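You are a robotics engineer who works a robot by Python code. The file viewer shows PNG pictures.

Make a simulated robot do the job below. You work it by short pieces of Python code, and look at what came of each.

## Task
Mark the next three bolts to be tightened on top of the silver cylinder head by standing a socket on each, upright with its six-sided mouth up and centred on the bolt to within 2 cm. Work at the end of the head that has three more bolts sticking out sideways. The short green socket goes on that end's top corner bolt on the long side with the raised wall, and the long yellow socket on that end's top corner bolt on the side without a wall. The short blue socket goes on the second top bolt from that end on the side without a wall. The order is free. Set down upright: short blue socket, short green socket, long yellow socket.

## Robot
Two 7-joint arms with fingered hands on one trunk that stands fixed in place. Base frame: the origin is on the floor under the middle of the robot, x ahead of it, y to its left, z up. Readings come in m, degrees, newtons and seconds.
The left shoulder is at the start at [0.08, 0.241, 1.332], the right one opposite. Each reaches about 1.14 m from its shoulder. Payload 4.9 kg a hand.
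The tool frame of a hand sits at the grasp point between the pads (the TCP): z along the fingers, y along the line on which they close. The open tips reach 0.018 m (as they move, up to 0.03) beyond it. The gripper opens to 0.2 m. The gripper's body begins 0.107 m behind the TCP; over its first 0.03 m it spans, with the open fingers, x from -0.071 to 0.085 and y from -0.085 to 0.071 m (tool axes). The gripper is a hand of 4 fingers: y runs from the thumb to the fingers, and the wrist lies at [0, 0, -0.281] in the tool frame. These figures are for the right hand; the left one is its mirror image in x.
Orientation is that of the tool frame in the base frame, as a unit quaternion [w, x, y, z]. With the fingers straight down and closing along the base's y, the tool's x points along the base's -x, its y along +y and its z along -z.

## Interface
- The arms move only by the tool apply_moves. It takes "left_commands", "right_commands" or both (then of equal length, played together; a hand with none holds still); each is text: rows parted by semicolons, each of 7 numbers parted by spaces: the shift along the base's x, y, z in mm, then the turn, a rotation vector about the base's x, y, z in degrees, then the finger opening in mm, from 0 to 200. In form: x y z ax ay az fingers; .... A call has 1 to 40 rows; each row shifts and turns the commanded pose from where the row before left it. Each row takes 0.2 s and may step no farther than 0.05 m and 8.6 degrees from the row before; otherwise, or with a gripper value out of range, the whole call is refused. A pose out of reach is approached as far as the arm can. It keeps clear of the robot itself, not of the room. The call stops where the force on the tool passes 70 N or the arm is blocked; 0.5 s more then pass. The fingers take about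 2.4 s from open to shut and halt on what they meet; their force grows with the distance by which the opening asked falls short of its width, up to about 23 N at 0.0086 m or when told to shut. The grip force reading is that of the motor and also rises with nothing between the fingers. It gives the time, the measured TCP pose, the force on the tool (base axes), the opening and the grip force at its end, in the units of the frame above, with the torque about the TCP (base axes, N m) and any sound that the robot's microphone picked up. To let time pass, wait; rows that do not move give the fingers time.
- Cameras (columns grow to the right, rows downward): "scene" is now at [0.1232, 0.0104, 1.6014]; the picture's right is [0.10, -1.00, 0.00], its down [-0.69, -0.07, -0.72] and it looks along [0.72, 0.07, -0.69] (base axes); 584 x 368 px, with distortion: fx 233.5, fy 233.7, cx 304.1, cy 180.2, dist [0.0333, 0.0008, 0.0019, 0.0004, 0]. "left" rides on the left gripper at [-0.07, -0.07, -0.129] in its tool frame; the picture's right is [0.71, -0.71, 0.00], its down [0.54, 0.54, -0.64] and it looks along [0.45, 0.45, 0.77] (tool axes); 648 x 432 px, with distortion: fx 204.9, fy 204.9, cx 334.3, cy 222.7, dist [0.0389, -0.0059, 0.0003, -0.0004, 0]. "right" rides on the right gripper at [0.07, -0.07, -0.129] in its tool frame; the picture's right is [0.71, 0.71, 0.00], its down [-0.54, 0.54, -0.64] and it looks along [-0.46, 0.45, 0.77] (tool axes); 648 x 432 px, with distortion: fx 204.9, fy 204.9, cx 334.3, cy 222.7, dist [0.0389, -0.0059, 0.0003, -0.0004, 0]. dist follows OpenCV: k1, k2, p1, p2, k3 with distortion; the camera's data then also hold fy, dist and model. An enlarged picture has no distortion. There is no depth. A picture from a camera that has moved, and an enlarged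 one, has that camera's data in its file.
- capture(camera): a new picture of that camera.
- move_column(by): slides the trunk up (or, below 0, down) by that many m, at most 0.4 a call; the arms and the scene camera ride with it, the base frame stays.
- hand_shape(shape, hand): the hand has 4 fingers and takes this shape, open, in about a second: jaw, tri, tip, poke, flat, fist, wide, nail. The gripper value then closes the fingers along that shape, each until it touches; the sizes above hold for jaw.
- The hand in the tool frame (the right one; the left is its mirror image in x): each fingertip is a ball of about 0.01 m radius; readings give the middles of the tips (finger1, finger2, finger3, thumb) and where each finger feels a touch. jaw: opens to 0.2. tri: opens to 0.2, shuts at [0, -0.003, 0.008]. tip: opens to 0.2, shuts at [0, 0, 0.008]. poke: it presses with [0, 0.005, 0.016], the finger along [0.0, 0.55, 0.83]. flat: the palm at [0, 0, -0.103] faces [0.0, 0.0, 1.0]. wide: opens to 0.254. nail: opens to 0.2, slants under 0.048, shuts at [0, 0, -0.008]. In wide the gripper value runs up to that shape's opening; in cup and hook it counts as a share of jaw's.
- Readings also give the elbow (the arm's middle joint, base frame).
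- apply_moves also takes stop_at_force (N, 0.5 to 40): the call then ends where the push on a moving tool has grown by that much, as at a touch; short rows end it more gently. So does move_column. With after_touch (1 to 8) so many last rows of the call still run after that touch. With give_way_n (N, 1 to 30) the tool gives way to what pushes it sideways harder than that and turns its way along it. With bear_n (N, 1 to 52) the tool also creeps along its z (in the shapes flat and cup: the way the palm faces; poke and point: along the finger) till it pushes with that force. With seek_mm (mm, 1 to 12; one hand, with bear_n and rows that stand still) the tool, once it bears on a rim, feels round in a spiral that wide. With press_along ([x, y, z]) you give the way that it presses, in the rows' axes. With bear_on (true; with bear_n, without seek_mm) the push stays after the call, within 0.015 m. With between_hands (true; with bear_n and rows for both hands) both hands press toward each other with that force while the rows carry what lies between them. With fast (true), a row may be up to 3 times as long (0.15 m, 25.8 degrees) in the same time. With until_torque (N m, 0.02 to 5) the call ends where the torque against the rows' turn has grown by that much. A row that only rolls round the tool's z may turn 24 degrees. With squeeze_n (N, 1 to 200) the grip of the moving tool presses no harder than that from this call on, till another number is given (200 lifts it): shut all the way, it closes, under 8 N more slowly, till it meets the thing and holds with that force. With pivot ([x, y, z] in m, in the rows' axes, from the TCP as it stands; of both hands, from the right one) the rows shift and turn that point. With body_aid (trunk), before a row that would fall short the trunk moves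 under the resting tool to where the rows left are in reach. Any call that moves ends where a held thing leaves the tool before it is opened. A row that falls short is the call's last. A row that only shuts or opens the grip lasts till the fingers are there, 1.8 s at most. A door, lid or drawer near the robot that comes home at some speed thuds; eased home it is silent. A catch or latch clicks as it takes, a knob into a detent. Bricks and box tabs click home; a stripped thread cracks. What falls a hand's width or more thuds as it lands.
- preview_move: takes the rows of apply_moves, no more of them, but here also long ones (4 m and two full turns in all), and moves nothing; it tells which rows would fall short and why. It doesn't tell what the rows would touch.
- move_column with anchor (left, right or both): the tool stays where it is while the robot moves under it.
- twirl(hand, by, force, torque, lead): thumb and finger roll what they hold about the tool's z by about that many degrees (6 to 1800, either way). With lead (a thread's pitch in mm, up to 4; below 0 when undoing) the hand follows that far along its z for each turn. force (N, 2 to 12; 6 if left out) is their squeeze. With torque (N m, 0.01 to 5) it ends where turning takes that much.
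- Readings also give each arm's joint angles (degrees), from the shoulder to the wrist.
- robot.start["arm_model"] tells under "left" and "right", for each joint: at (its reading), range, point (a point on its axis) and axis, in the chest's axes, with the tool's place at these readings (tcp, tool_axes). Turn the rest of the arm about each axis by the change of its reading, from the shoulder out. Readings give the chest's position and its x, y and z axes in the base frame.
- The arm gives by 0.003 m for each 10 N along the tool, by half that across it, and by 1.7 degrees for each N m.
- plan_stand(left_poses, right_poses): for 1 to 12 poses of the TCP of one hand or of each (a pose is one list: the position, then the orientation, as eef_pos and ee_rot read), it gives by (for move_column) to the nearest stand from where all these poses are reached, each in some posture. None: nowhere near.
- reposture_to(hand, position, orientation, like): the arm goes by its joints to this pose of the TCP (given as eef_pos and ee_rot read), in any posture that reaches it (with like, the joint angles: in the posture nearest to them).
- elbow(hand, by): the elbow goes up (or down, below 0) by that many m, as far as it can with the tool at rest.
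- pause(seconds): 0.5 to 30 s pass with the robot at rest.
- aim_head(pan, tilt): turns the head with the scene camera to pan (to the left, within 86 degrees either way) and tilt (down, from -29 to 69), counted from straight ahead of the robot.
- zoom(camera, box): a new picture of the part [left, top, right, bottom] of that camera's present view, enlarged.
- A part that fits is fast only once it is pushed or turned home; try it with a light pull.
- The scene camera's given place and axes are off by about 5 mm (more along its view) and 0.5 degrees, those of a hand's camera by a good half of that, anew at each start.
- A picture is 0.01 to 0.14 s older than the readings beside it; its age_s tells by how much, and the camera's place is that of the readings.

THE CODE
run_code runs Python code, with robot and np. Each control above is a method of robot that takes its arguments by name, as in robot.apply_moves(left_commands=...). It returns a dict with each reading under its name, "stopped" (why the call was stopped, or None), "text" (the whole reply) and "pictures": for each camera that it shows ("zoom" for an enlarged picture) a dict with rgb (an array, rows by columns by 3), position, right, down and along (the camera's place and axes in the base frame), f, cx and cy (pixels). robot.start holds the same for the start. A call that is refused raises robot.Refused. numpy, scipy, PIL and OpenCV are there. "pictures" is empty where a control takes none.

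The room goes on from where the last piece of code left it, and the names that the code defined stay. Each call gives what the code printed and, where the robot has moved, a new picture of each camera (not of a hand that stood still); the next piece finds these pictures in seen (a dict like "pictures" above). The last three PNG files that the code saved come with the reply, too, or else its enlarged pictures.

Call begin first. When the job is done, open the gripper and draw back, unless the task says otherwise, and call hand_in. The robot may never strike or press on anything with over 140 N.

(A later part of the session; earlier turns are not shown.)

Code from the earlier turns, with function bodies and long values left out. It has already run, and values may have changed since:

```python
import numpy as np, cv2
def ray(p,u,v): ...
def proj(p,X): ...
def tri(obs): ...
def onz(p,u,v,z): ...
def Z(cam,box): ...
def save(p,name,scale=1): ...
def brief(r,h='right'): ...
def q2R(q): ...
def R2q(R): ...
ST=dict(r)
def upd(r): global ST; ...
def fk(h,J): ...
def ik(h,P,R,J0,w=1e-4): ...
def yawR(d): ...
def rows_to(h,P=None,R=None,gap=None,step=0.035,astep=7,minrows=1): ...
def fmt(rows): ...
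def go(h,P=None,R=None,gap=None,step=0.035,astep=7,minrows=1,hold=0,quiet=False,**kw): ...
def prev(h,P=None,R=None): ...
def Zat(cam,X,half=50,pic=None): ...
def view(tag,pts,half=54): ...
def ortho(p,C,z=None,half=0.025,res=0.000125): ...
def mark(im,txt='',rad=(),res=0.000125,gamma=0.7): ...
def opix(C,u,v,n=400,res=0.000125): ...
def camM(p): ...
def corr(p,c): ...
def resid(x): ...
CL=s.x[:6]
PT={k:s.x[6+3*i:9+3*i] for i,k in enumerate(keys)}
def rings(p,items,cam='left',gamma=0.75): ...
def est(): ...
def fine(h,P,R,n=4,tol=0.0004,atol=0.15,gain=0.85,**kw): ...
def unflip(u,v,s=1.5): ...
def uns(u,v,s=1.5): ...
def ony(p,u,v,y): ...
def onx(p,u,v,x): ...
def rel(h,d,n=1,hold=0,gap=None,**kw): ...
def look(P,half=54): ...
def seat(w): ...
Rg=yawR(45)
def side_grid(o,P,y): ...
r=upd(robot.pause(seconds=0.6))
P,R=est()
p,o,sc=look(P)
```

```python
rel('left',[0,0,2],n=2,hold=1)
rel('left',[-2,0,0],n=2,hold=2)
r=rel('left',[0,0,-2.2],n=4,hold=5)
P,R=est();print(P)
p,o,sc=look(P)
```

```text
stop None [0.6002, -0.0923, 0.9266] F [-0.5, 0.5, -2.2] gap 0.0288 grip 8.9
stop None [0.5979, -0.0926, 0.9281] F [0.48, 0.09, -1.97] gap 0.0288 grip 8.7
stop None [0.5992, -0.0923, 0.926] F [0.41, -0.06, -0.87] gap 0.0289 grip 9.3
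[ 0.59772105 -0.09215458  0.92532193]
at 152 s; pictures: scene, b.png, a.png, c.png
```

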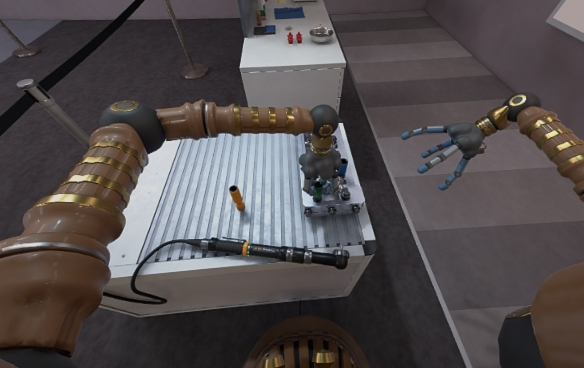

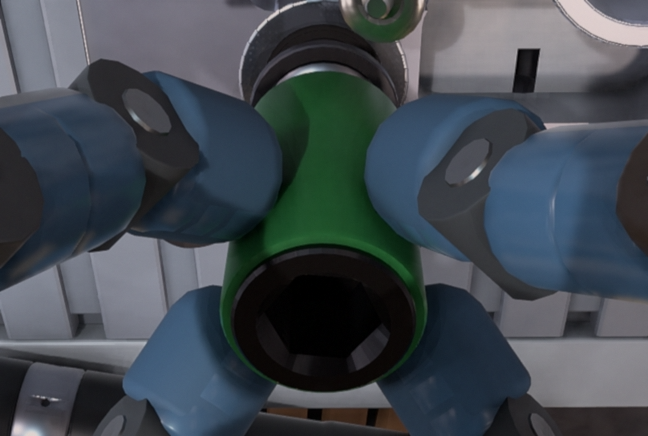

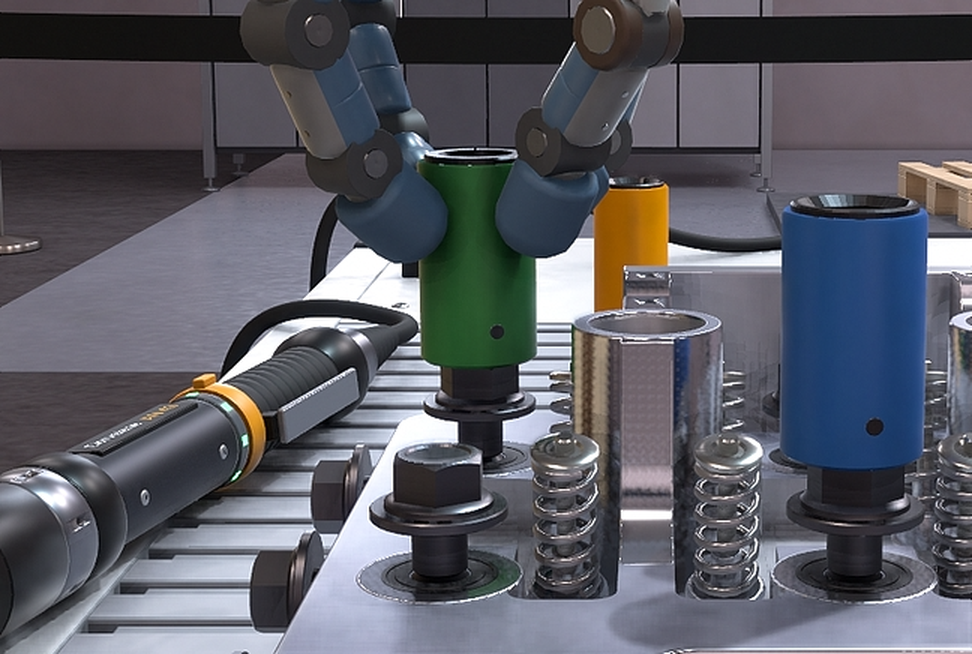

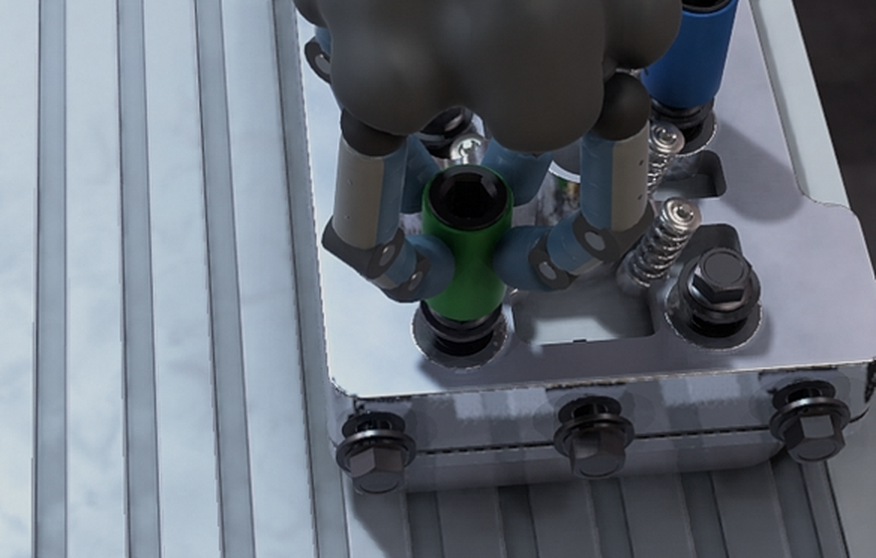

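```python
seat(1.8)
r=rel('left',[0,0,0],hold=4,gap=0,squeeze_n=4)
r=rel('left',[0,0,0],hold=3,gap=38)
r=rel('left',[0,0,0],hold=4,gap=58)
P,R=est();print(P)
p,o,sc=look(P)
```

```text
stop None [0.5993, -0.0923, 0.9257] F [0.28, -0.31, 1.8] gap 0.0289 grip 8.4
stop None [0.5994, -0.0923, 0.9257] F [-0.25, -0.42, 2.14] gap 0.0301 grip 4.4
stop None [0.5974, -0.0929, 0.9244] F [-0.05, -0.18, 0.57] gap 0.0385 grip 0.0
stop None [0.5974, -0.0929, 0.9244] F [0.1, 0.01, 0.16] gap 0.0587 grip 0.1
[ 0.59781867 -0.09105502  0.92355301]
at 158 s; pictures: scene, left, b.png, a.png, c.png
```

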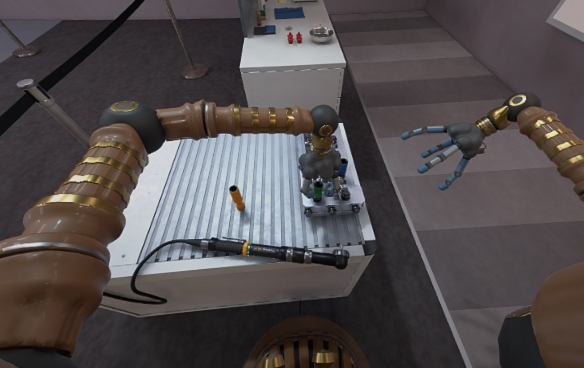

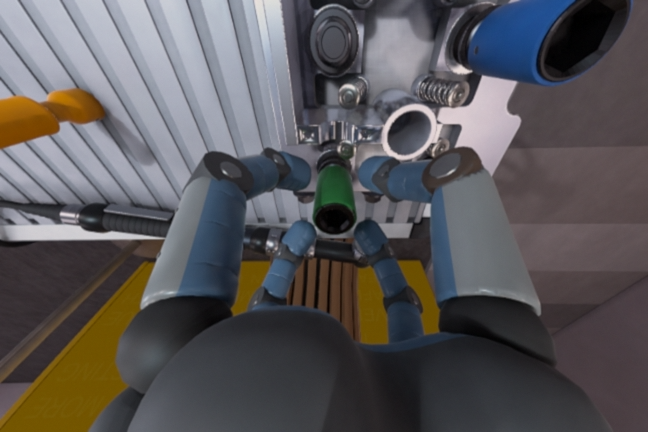

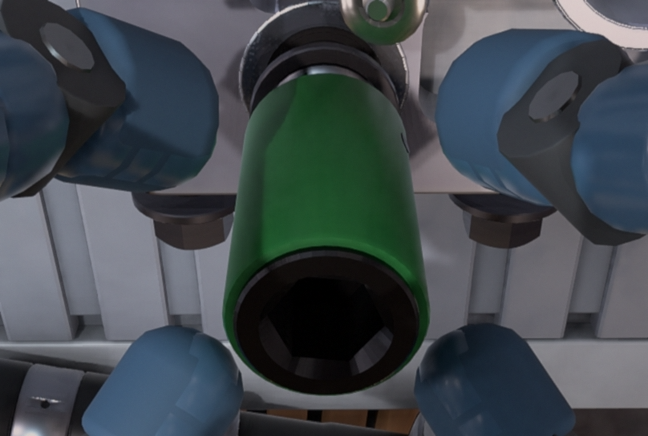

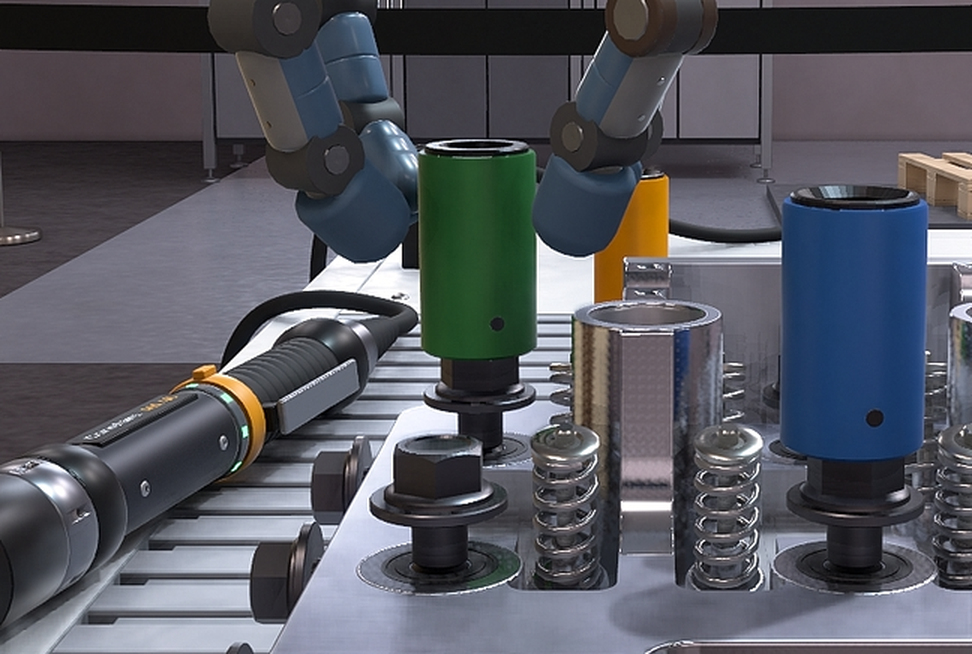

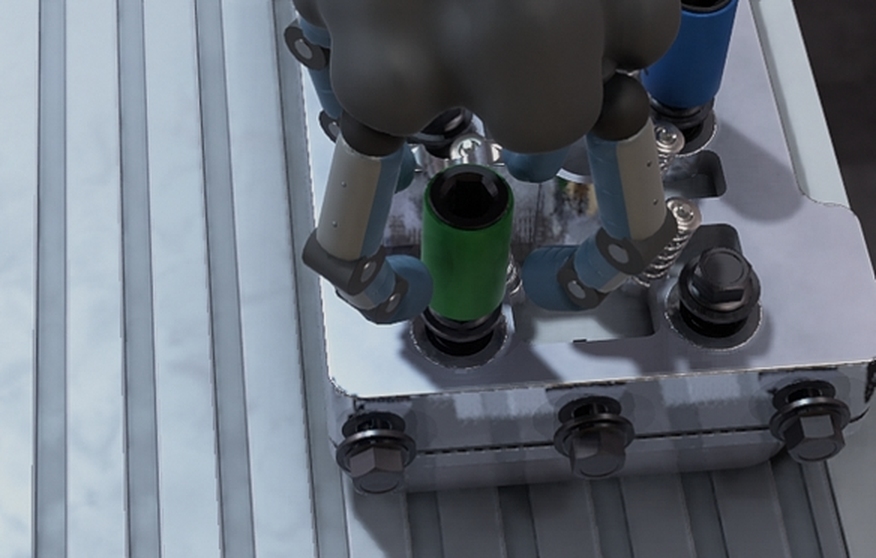

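```python
rel('left',[0,0,35],n=6)
rel('left',[0,0,50],n=3,hold=2)
est()
r=go('left',[PT['Y'][0],PT['Y'][1],1.0],Rg,hold=2,gap=62)
est()
Py=np.array([PT['Y'][0],PT['Y'][1],0.915])
r=go('left',Py,Rg,step=0.015,hold=3)
fine('left',Py,Rg,n=2)
P,R=est()
p=Zat('left',PT['Y']-[0,0,0.02],70);save(p,'b.png')
save(np.hstack([mark(ortho(corr(p,CL),[P[0],P[1],z]),'Y %.4f'%z,rad=[0.015]) for z in (0.8845,0.8865)]),'a.png')
```

```text
stop None [0.5985, -0.0929, 0.9584] F [-0.1, 0.5, -0.4] gap 0.0587 grip 0.1
stop None [0.5975, -0.0924, 1.0101] F [0.33, -0.06, 0.5] gap 0.0587 grip 0.0
stop None | pos [0.6397, 0.2179, 1.0001] rot [0.0, -0.383, 0.924, 0.0] F [-0.1, -0.8, 0.1] gap 0.0623 grip 0.1 J [50.3, 90.0, -95.7, 111.1, -92.3, 84.3, 15.7] elbow [0.3978, 0.5585, 1.323]
stop None | pos [0.6409, 0.2148, 0.9156] rot [-0.002, -0.382, 0.924, 0.0] F [0.4, -0.8, 0.5] gap 0.0623 grip 0.1 J [49.1, 84.9, -102.6, 108.3, -99.0, 79.6, 15.6] elbow [0.4001, 0.547, 1.2787]
stop None | pos [0.6401, 0.2177, 0.9142] rot [0.0017, -0.3821, 0.9241, 0.0002] F [0.7, -0.1, 0.8] gap 0.0623 grip 0.1 J [49.4, 84.9, -102.7, 108.8, -99.4, 79.4, 15.8] elbow [0.3993, 0.552, 1.277]
at 167 s; pictures: scene, left, b.png, a.png
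```

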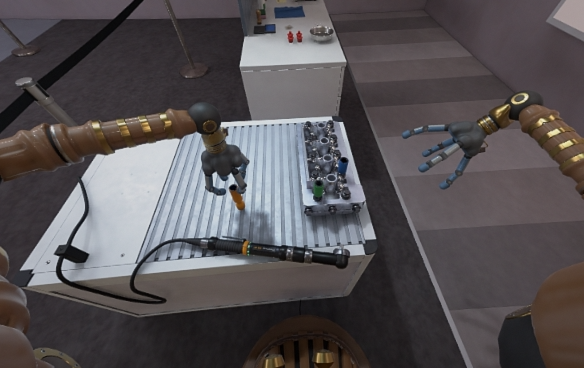

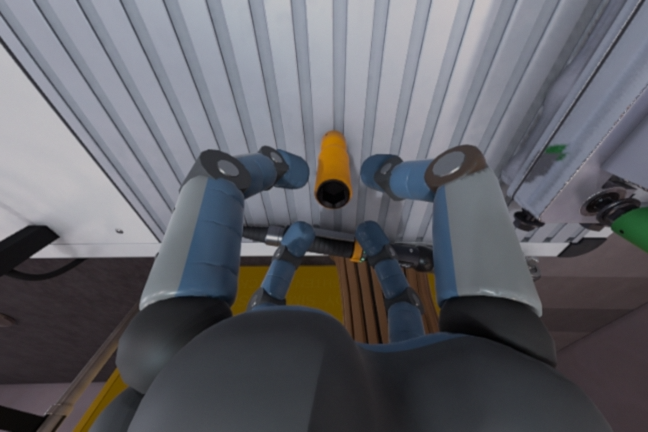

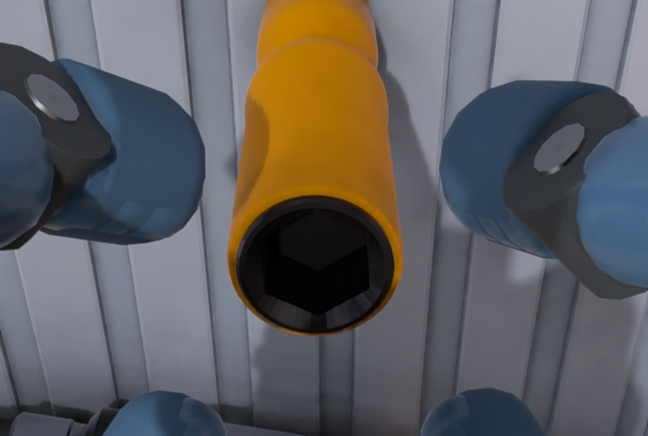

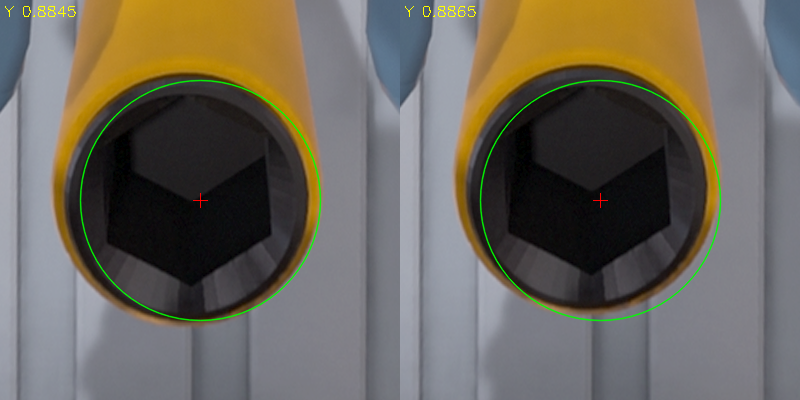

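```python
r=rel('left',[0.5,1.4,-50],n=12,hold=4,stop_at_force=4)
r=rel('left',[0,0,0],hold=4,gap=44)
P,R=est();print(P,ST['left_ee_rot'])
p=Zat('left',P+[0,0,0.0],75);save(p,'b.png')
save(np.hstack([mark(ortho(corr(p,CL),[P[0],P[1],z]),'Y %.4f'%z,rad=[0.015]) for z in (0.8845,0.8865)]),'a.png')
o=Zat('right',P,54);save(o['rgb'][::-1,::-1],'c.png',1.5)
```

```text
stop None [0.64, 0.2198, 0.8627] F [0.12, -0.3, -0.26] gap 0.0623 grip 0.0
stop None [0.64, 0.2197, 0.8628] F [0.08, -0.21, -0.13] gap 0.0441 grip 0.0
[0.63922196 0.21984095 0.86164513] [0.0013, -0.3824, 0.924, -0.0002]
at 172 s; pictures: scene, left, b.png, a.png, c.png
```

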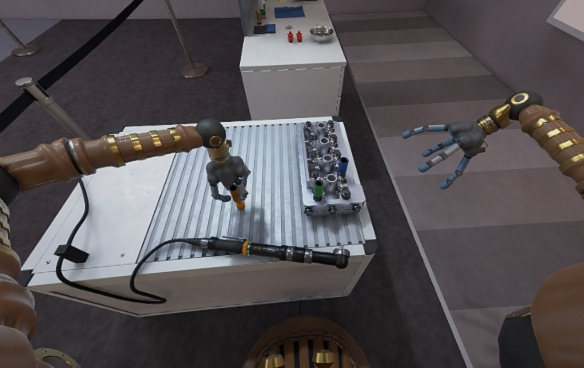

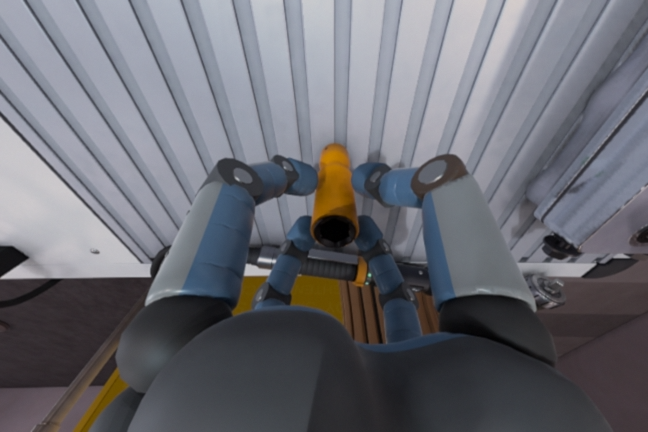

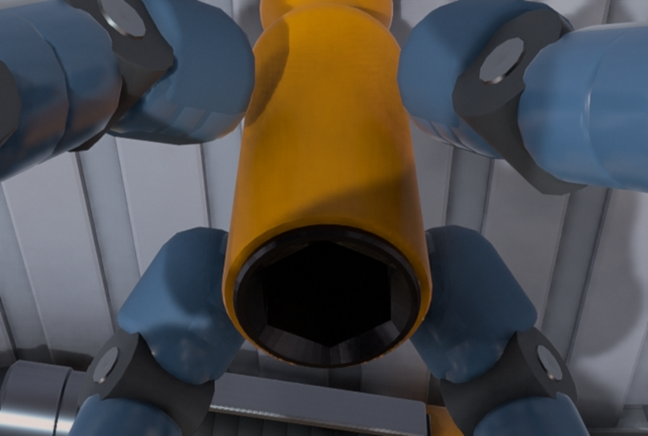

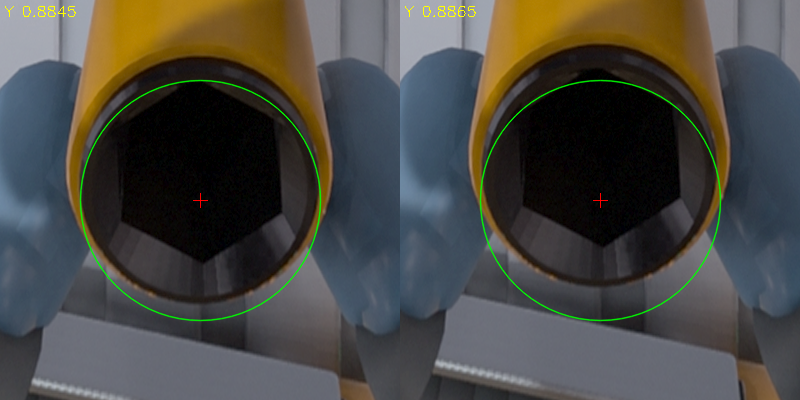

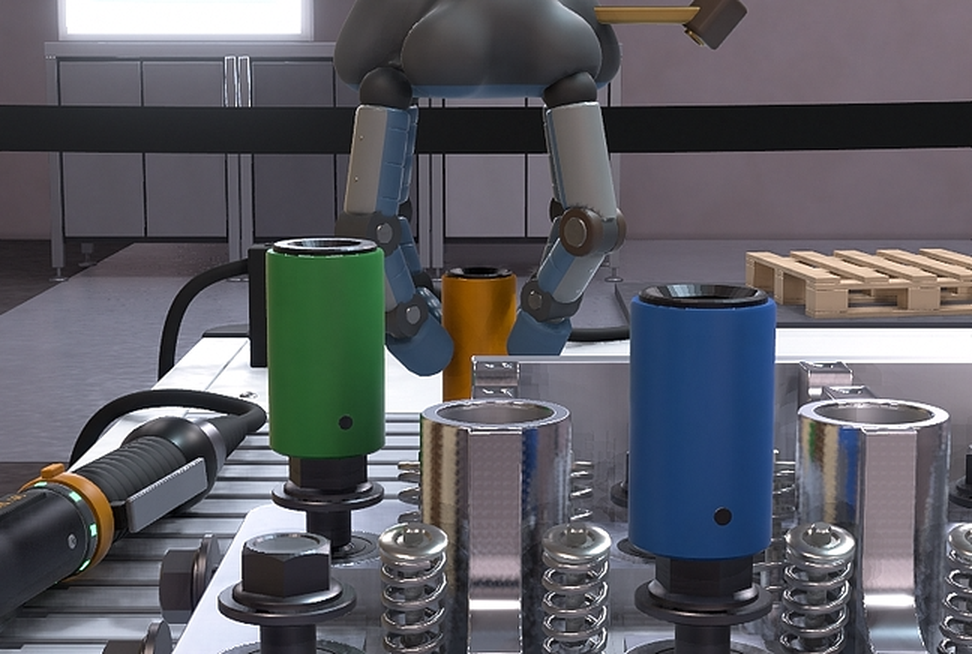

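```python
r=rel('left',[0,0,0],hold=6,gap=0,squeeze_n=6)
print(r.get('left_touch'),r['left_fingertips'])
P,R=est()
py0=Zat('left',P+[0,0,-0.02],90);save(py0,'a.png')
if r.get('left_touch') is not None and len(r['left_touch'])==4:
    r=rel('left',[0,0,0],hold=2,gap=0,squeeze_n=11)
    r=rel('left',[0,0,8],n=4,hold=5)
    P,R=est();print(P)
    py1=Zat('left',P+[0,0,-0.02],90);save(py1,'b.png')
```

```text
stop None [0.6391, 0.2188, 0.8633] F [-0.14, 0.24, 0.18] gap 0.031 grip 6.1
[[-0.0169, 0.0004, 0.0081], [0.0003, 0.0171, 0.008], [0.0178, -0.0002, 0.0077], [0.0005, -0.017, 0.0087]] [[-0.0246, 0.0, 0.0079], [-0.0004, 0.0244, 0.0087], [0.0258, 0.0, 0.0075], [-0.0011, -0.0254, 0.007]]
stop None [0.6392, 0.2188, 0.8631] F [0.09, 0.37, -0.31] gap 0.031 grip 10.8
stop None [0.641, 0.2195, 0.8712] F [0.17, -0.31, -3.01] gap 0.031 grip 11.2
[0.64090678 0.21842081 0.87122882]
at 177 s; pictures: scene, left, a.png, b.png
```

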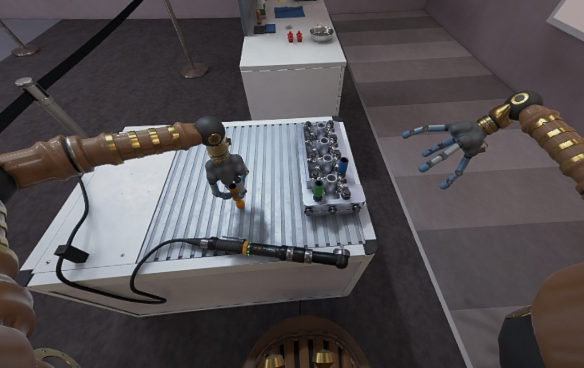

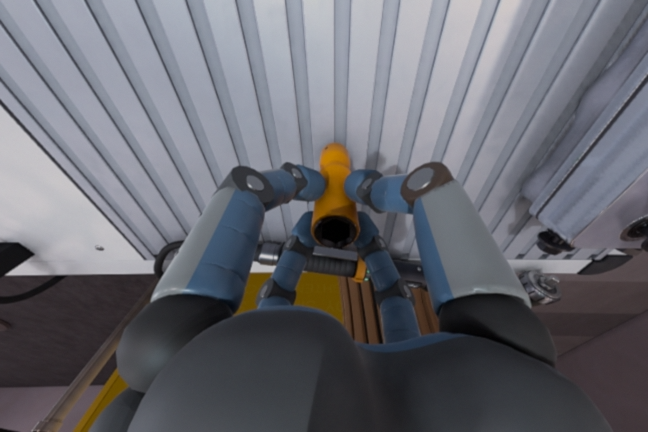

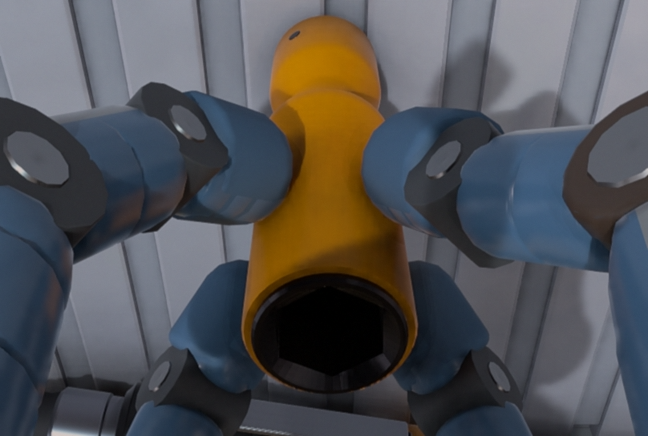

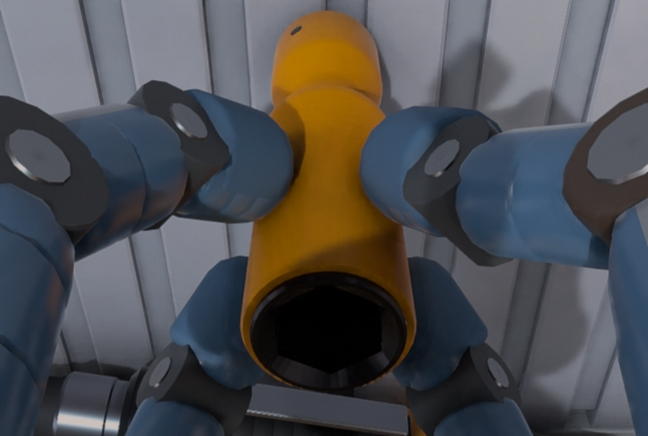

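```python
r=rel('left',[0,0,215],n=11,hold=1)
est()
r=go('left',[PT['y'][0],PT['y'][1],1.085],Rg,step=0.02,hold=3)
est()
r=go('left',[PT['y'][0],PT['y'][1],1.002],Rg,step=0.012,hold=3,stop_at_force=4)
fine('left',[PT['y'][0],PT['y'][1],1.002],Rg,n=2)
P,R=est()
def look2(P):
    p=Zat('left',P+[0,0,-0.05],85);save(p,'b.png',1.5)
    o=Zat('right',P+[0,0,-0.06],75);save(o['rgb'][::-1,::-1],'a.png',1.5)
    sc=Zat('scene',P+[0,0,-0.07],48);save(sc,'c.png',1.5)
    return p,o,sc
p,o,sc=look2(P)
```

```text
stop None [0.6398, 0.2178, 1.0861] F [-0.2, -0.6, -3.9] gap 0.0304 grip 10.9
stop None | pos [0.5982, -0.1968, 1.086] rot [0.002, -0.382, 0.924, 0.001] F [-0.4, 0.8, -2.9] gap 0.0304 grip 11.2 J [2.0, 96.3, -91.6, 88.8, -84.2, 88.5, 41.6] elbow [0.5269, 0.2146, 1.3743]
stop None | pos [0.5977, -0.1967, 1.0025] rot [0.001, -0.382, 0.924, 0.001] F [0.0, -0.5, -3.2] gap 0.0312 grip 11.0 J [1.8, 90.0, -95.7, 88.8, -90.3, 84.3, 41.9] elbow [0.5264, 0.2151, 1.3248]
stop None | pos [0.5981, -0.2004, 1.0019] rot [-0.0011, -0.3824, 0.924, -0.0022] F [0.4, 1.1, -3.5] gap 0.0322 grip 11.0 J [1.8, 89.9, -95.5, 88.7, -90.2, 84.0, 41.8] elbow [0.5264, 0.2145, 1.3276]
at 191 s; pictures: scene, left, b.png, a.png, c.png
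```

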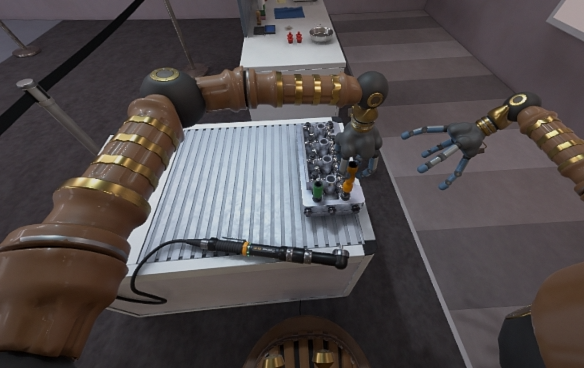

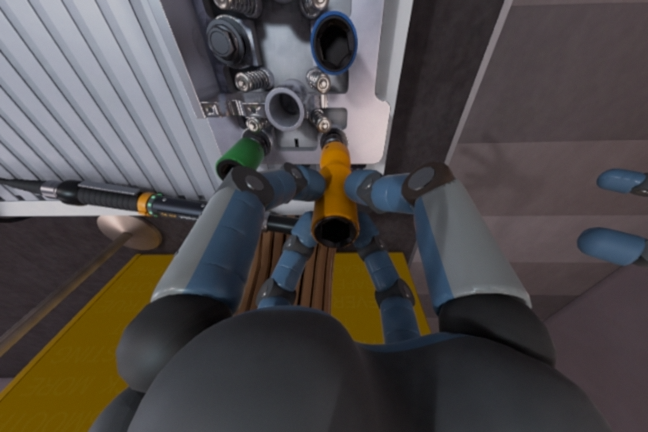

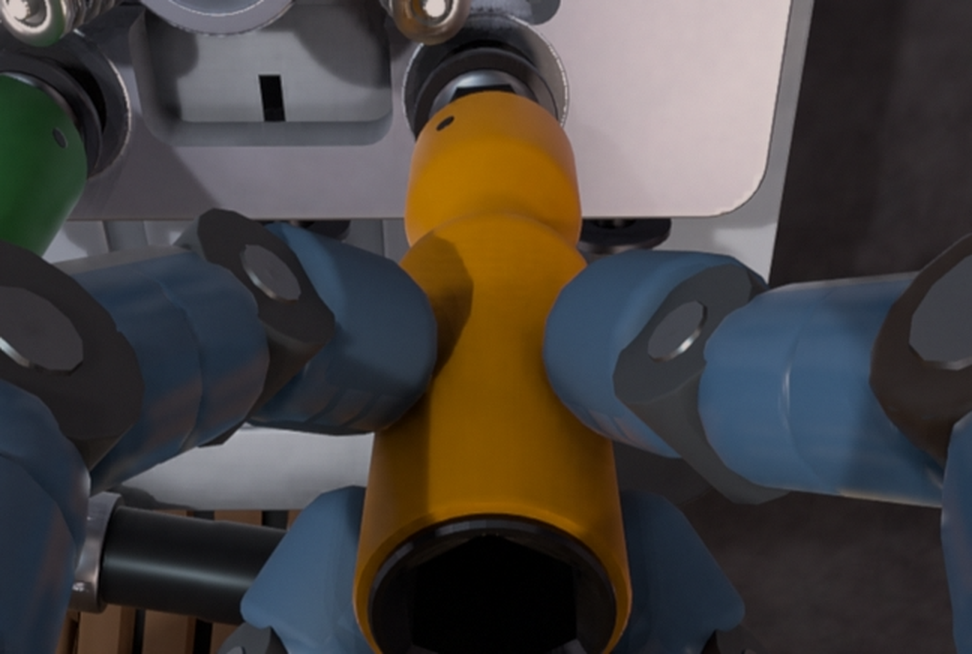

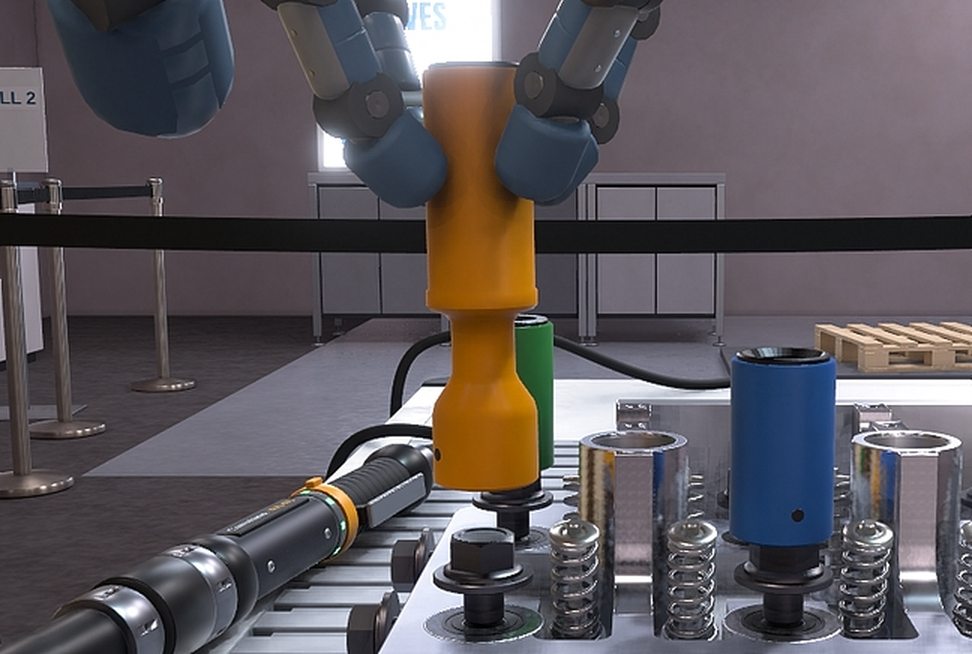

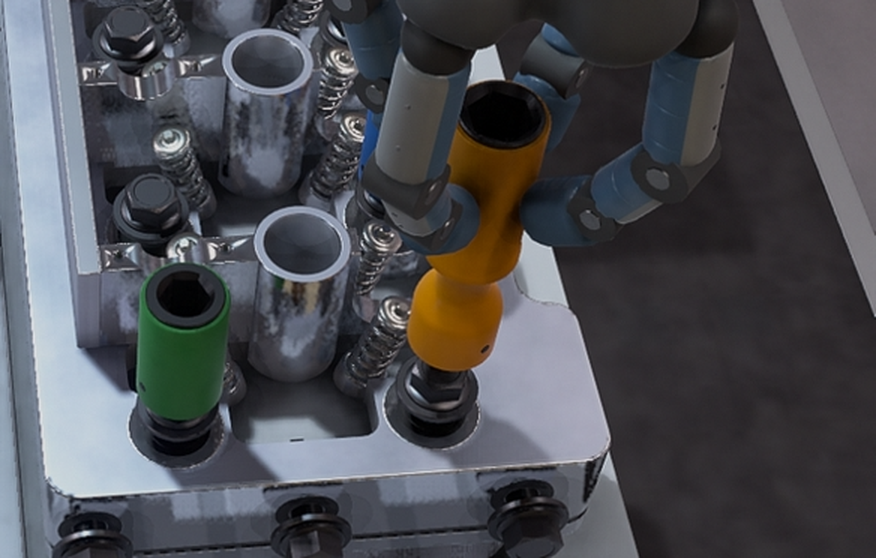

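```python
y=PT['y'][1]
a=ony(o,*unflip(483,535),y);b=ony(o,*unflip(486.5,484),y);c=ony(o,*unflip(481.5,270),y)
print('side bolt',a,'bottom',b,'mid',c,'lean deg',np.degrees((c[0]-b[0])/(c[2]-b[2])))
print('blue check',ony(o,*unflip(781.5,530),y),ony(o,*unflip(784,365),y))
pc=corr(p,CL)
print('hand: bolt flange',onz(pc,*uns(486,110),0.859),'sock bottom',onx(pc,*uns(494,170),0.5995),'top',onx(pc,*uns(495,610),0.598))
print('scene: top',onx(sc,*uns(502,114),0.598),'bottom',onx(sc,*uns(453,335),0.5995),'bolt base',onx(sc,*uns(432,410),0.598),'green top',onx(sc,*uns(185,295),0.598),'green base',onx(sc,*uns(177,428),0.598))
```

```text
side bolt [ 0.5967 -0.1986  0.8708] bottom [ 0.5982 -0.1986  0.8885] mid [ 0.5979 -0.1986  0.9607] lean deg -0.23807110601001097
blue check [ 0.698  -0.1986  0.8721] [ 0.6982 -0.1986  0.9286]
hand: bolt flange [ 0.6029 -0.1999  0.859 ] sock bottom [ 0.5995 -0.2016  0.8855] top [ 0.598  -0.2008  1.0217]
scene: top [ 0.598  -0.2073  1.0279] bottom [ 0.5995 -0.2099  0.8932] bolt base [ 0.598  -0.2082  0.8417] green top [ 0.598  -0.1     0.9346] green base [ 0.598  -0.1008  0.8422]
at 191 s; pictures: none, as the robot has not moved
```

```python
rel('left',[-1.5,1.7,-13.5],n=6,hold=5)
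P,R=est();print(P)
p,o,sc=look2(P)
o2=Zat('right',PT['y']+[0,0,0.01],54);save(o2['rgb'][::-1,::-1],'a.png',1.5)
p2=Zat('left',PT['y']+[0,0,0.0],54);save(p2,'b.png',1.5)
save(sc,'c.png',1.5)
```

```text
stop None [0.5967, -0.1987, 0.9897] F [-0.01, -0.08, -2.98] gap 0.0315 grip 11.3
[ 0.597442   -0.19702634  0.98955932]
at 193 s; pictures: scene, left, a.png, b.png, c.png
```

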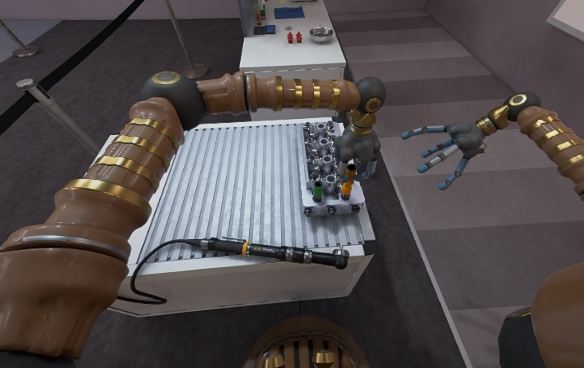

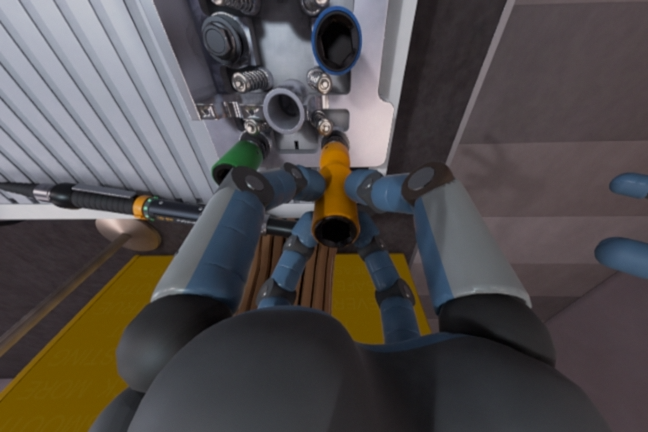

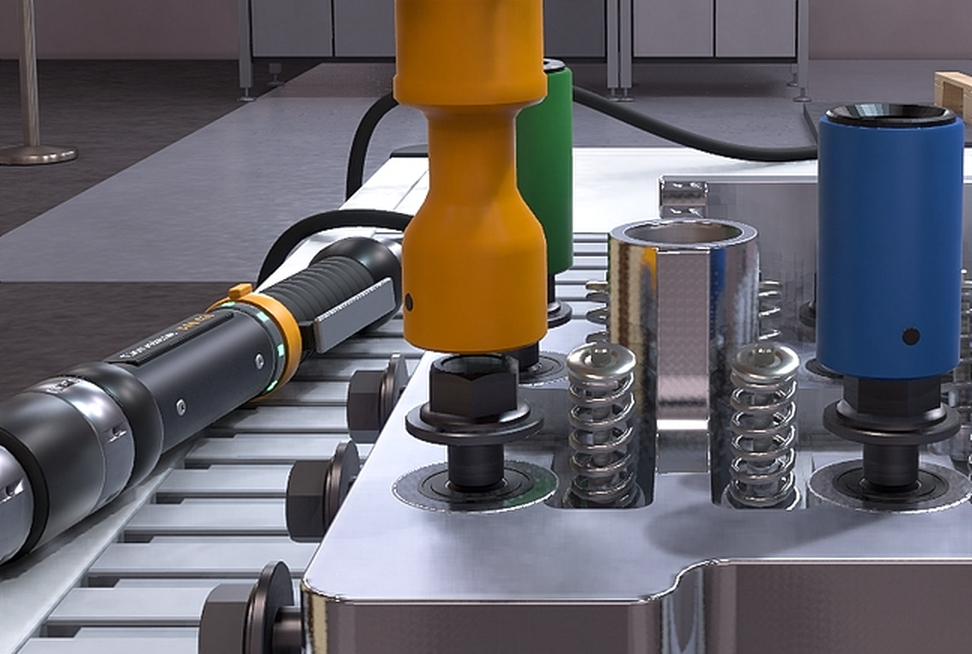

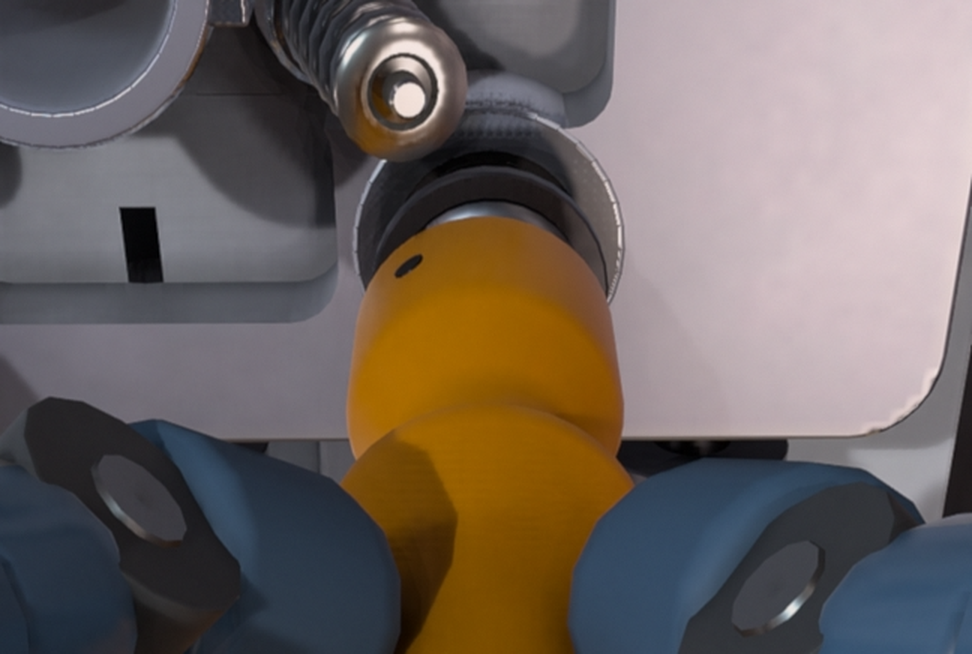

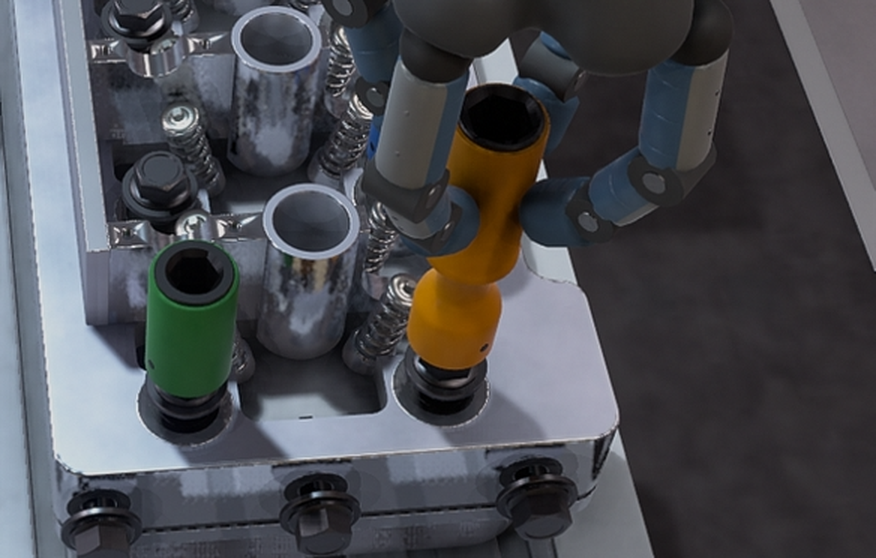

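```python
r=rel('left',[0,-0.3,-4],n=5,hold=5)
for i in range(8):
    r=rel('left',[0,0,-0.5],n=1,hold=6)
    if r.get('left_mean force',r['left_ft_force'])[2]>-0.8: break
P,R=est();print(P)
p,o,sc=look2(P)
p2=Zat('left',PT['y']+[0,0,0.0],54);save(p2,'b.png',1.5)
```

```text
stop None [0.598, -0.198, 0.986] F [0.47, 0.13, -3.28] gap 0.0312 grip 11.3
stop None [0.5972, -0.1977, 0.9845] F [0.07, -0.02, -3.5] gap 0.0311 grip 11.2
stop None [0.5972, -0.1977, 0.9845] F [0.1, 0.22, -3.19] gap 0.0315 grip 10.9
stop None [0.5962, -0.1977, 0.9842] F [-0.11, -0.19, -3.48] gap 0.0315 grip 11.0
stop None [0.5965, -0.1977, 0.9841] F [0.19, 0.1, -3.27] gap 0.0315 grip 10.1
stop None [0.5965, -0.1977, 0.9841] F [0.29, -0.19, -3.46] gap 0.0315 grip 10.8
stop None [0.5975, -0.1982, 0.9832] F [0.1, 0.15, -0.66] gap 0.0315 grip 11.1
[ 0.59740012 -0.19726683  0.98346774]
at 204 s; pictures: scene, left, a.png, c.png, b.png
```

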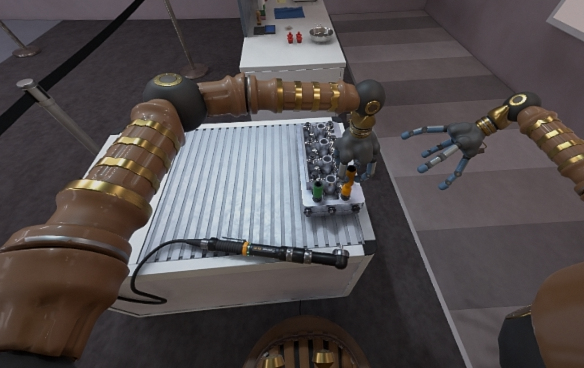

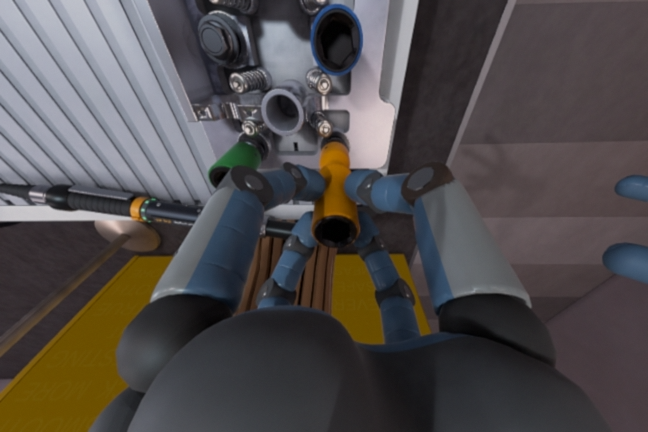

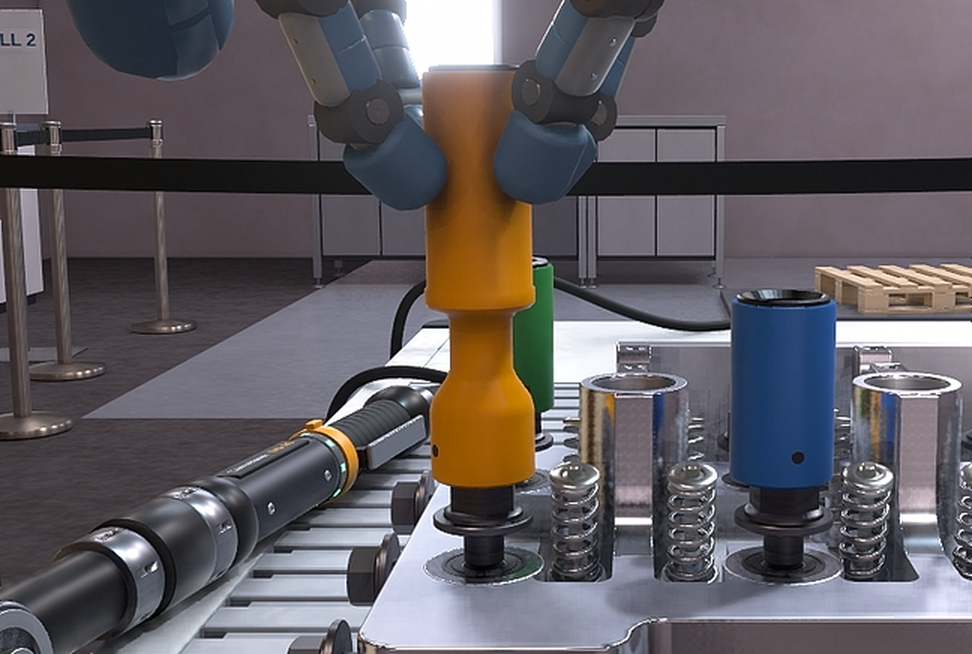

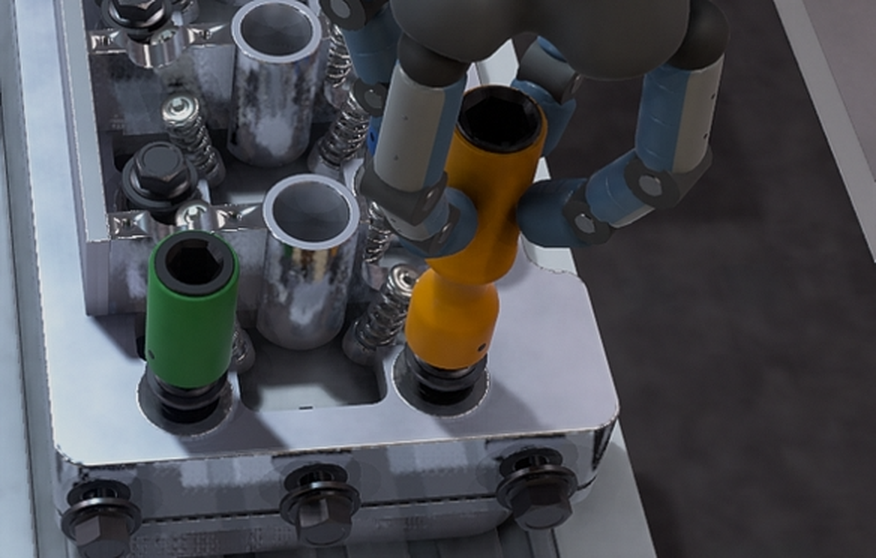

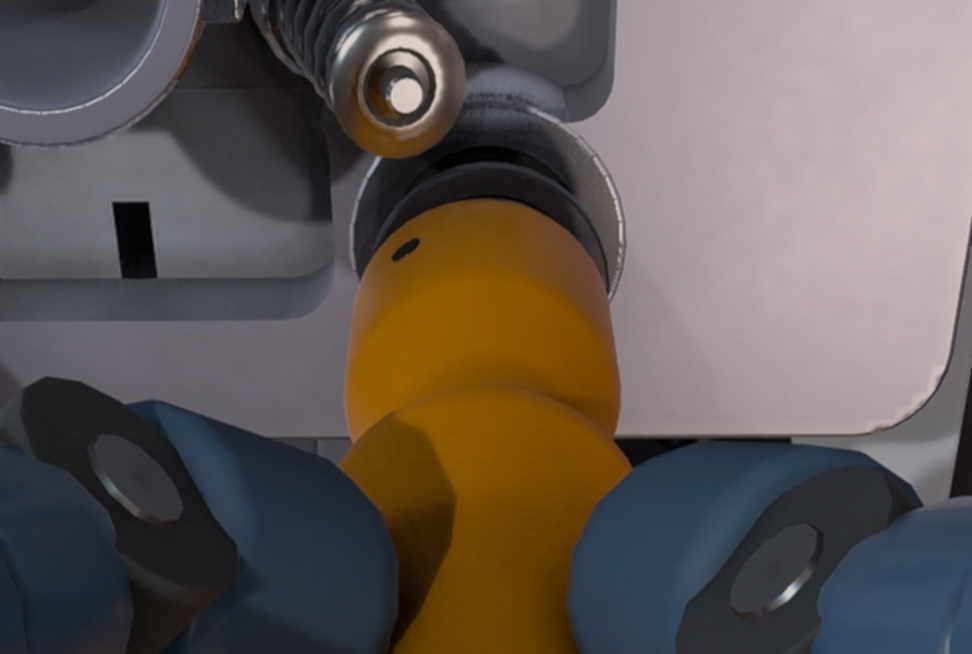

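```python
r=rel('left',[0,0,0],hold=5,gap=0,squeeze_n=3)
r=rel('left',[0,0,0],hold=5,gap=38)
r=upd(robot.pause(seconds=1.5));print(r.get('left_touch'),r['left_mean force'])
r=rel('left',[0,0,0],hold=5,gap=46)
r=upd(robot.pause(seconds=1.5));print(r.get('left_touch'),r['left_mean force'])
P,R=est();print(P)
p,o,sc=look2(P)
```

```text
stop None [0.5975, -0.1982, 0.9836] F [0.46, 0.06, 0.08] gap 0.031 grip 3.1
stop None [0.5968, -0.197, 0.9842] F [-0.06, -0.11, -0.1] gap 0.0379 grip 0.1
None [-0.03, -0.03, 0.02]
stop None [0.5968, -0.197, 0.9842] F [0.02, 0.12, -0.02] gap 0.0457 grip 0.1
None [0.15, -0.15, 0.26]
[ 0.59653519 -0.19692187  0.98449482]
at 213 s; pictures: scene, left, b.png, a.png, c.png
```

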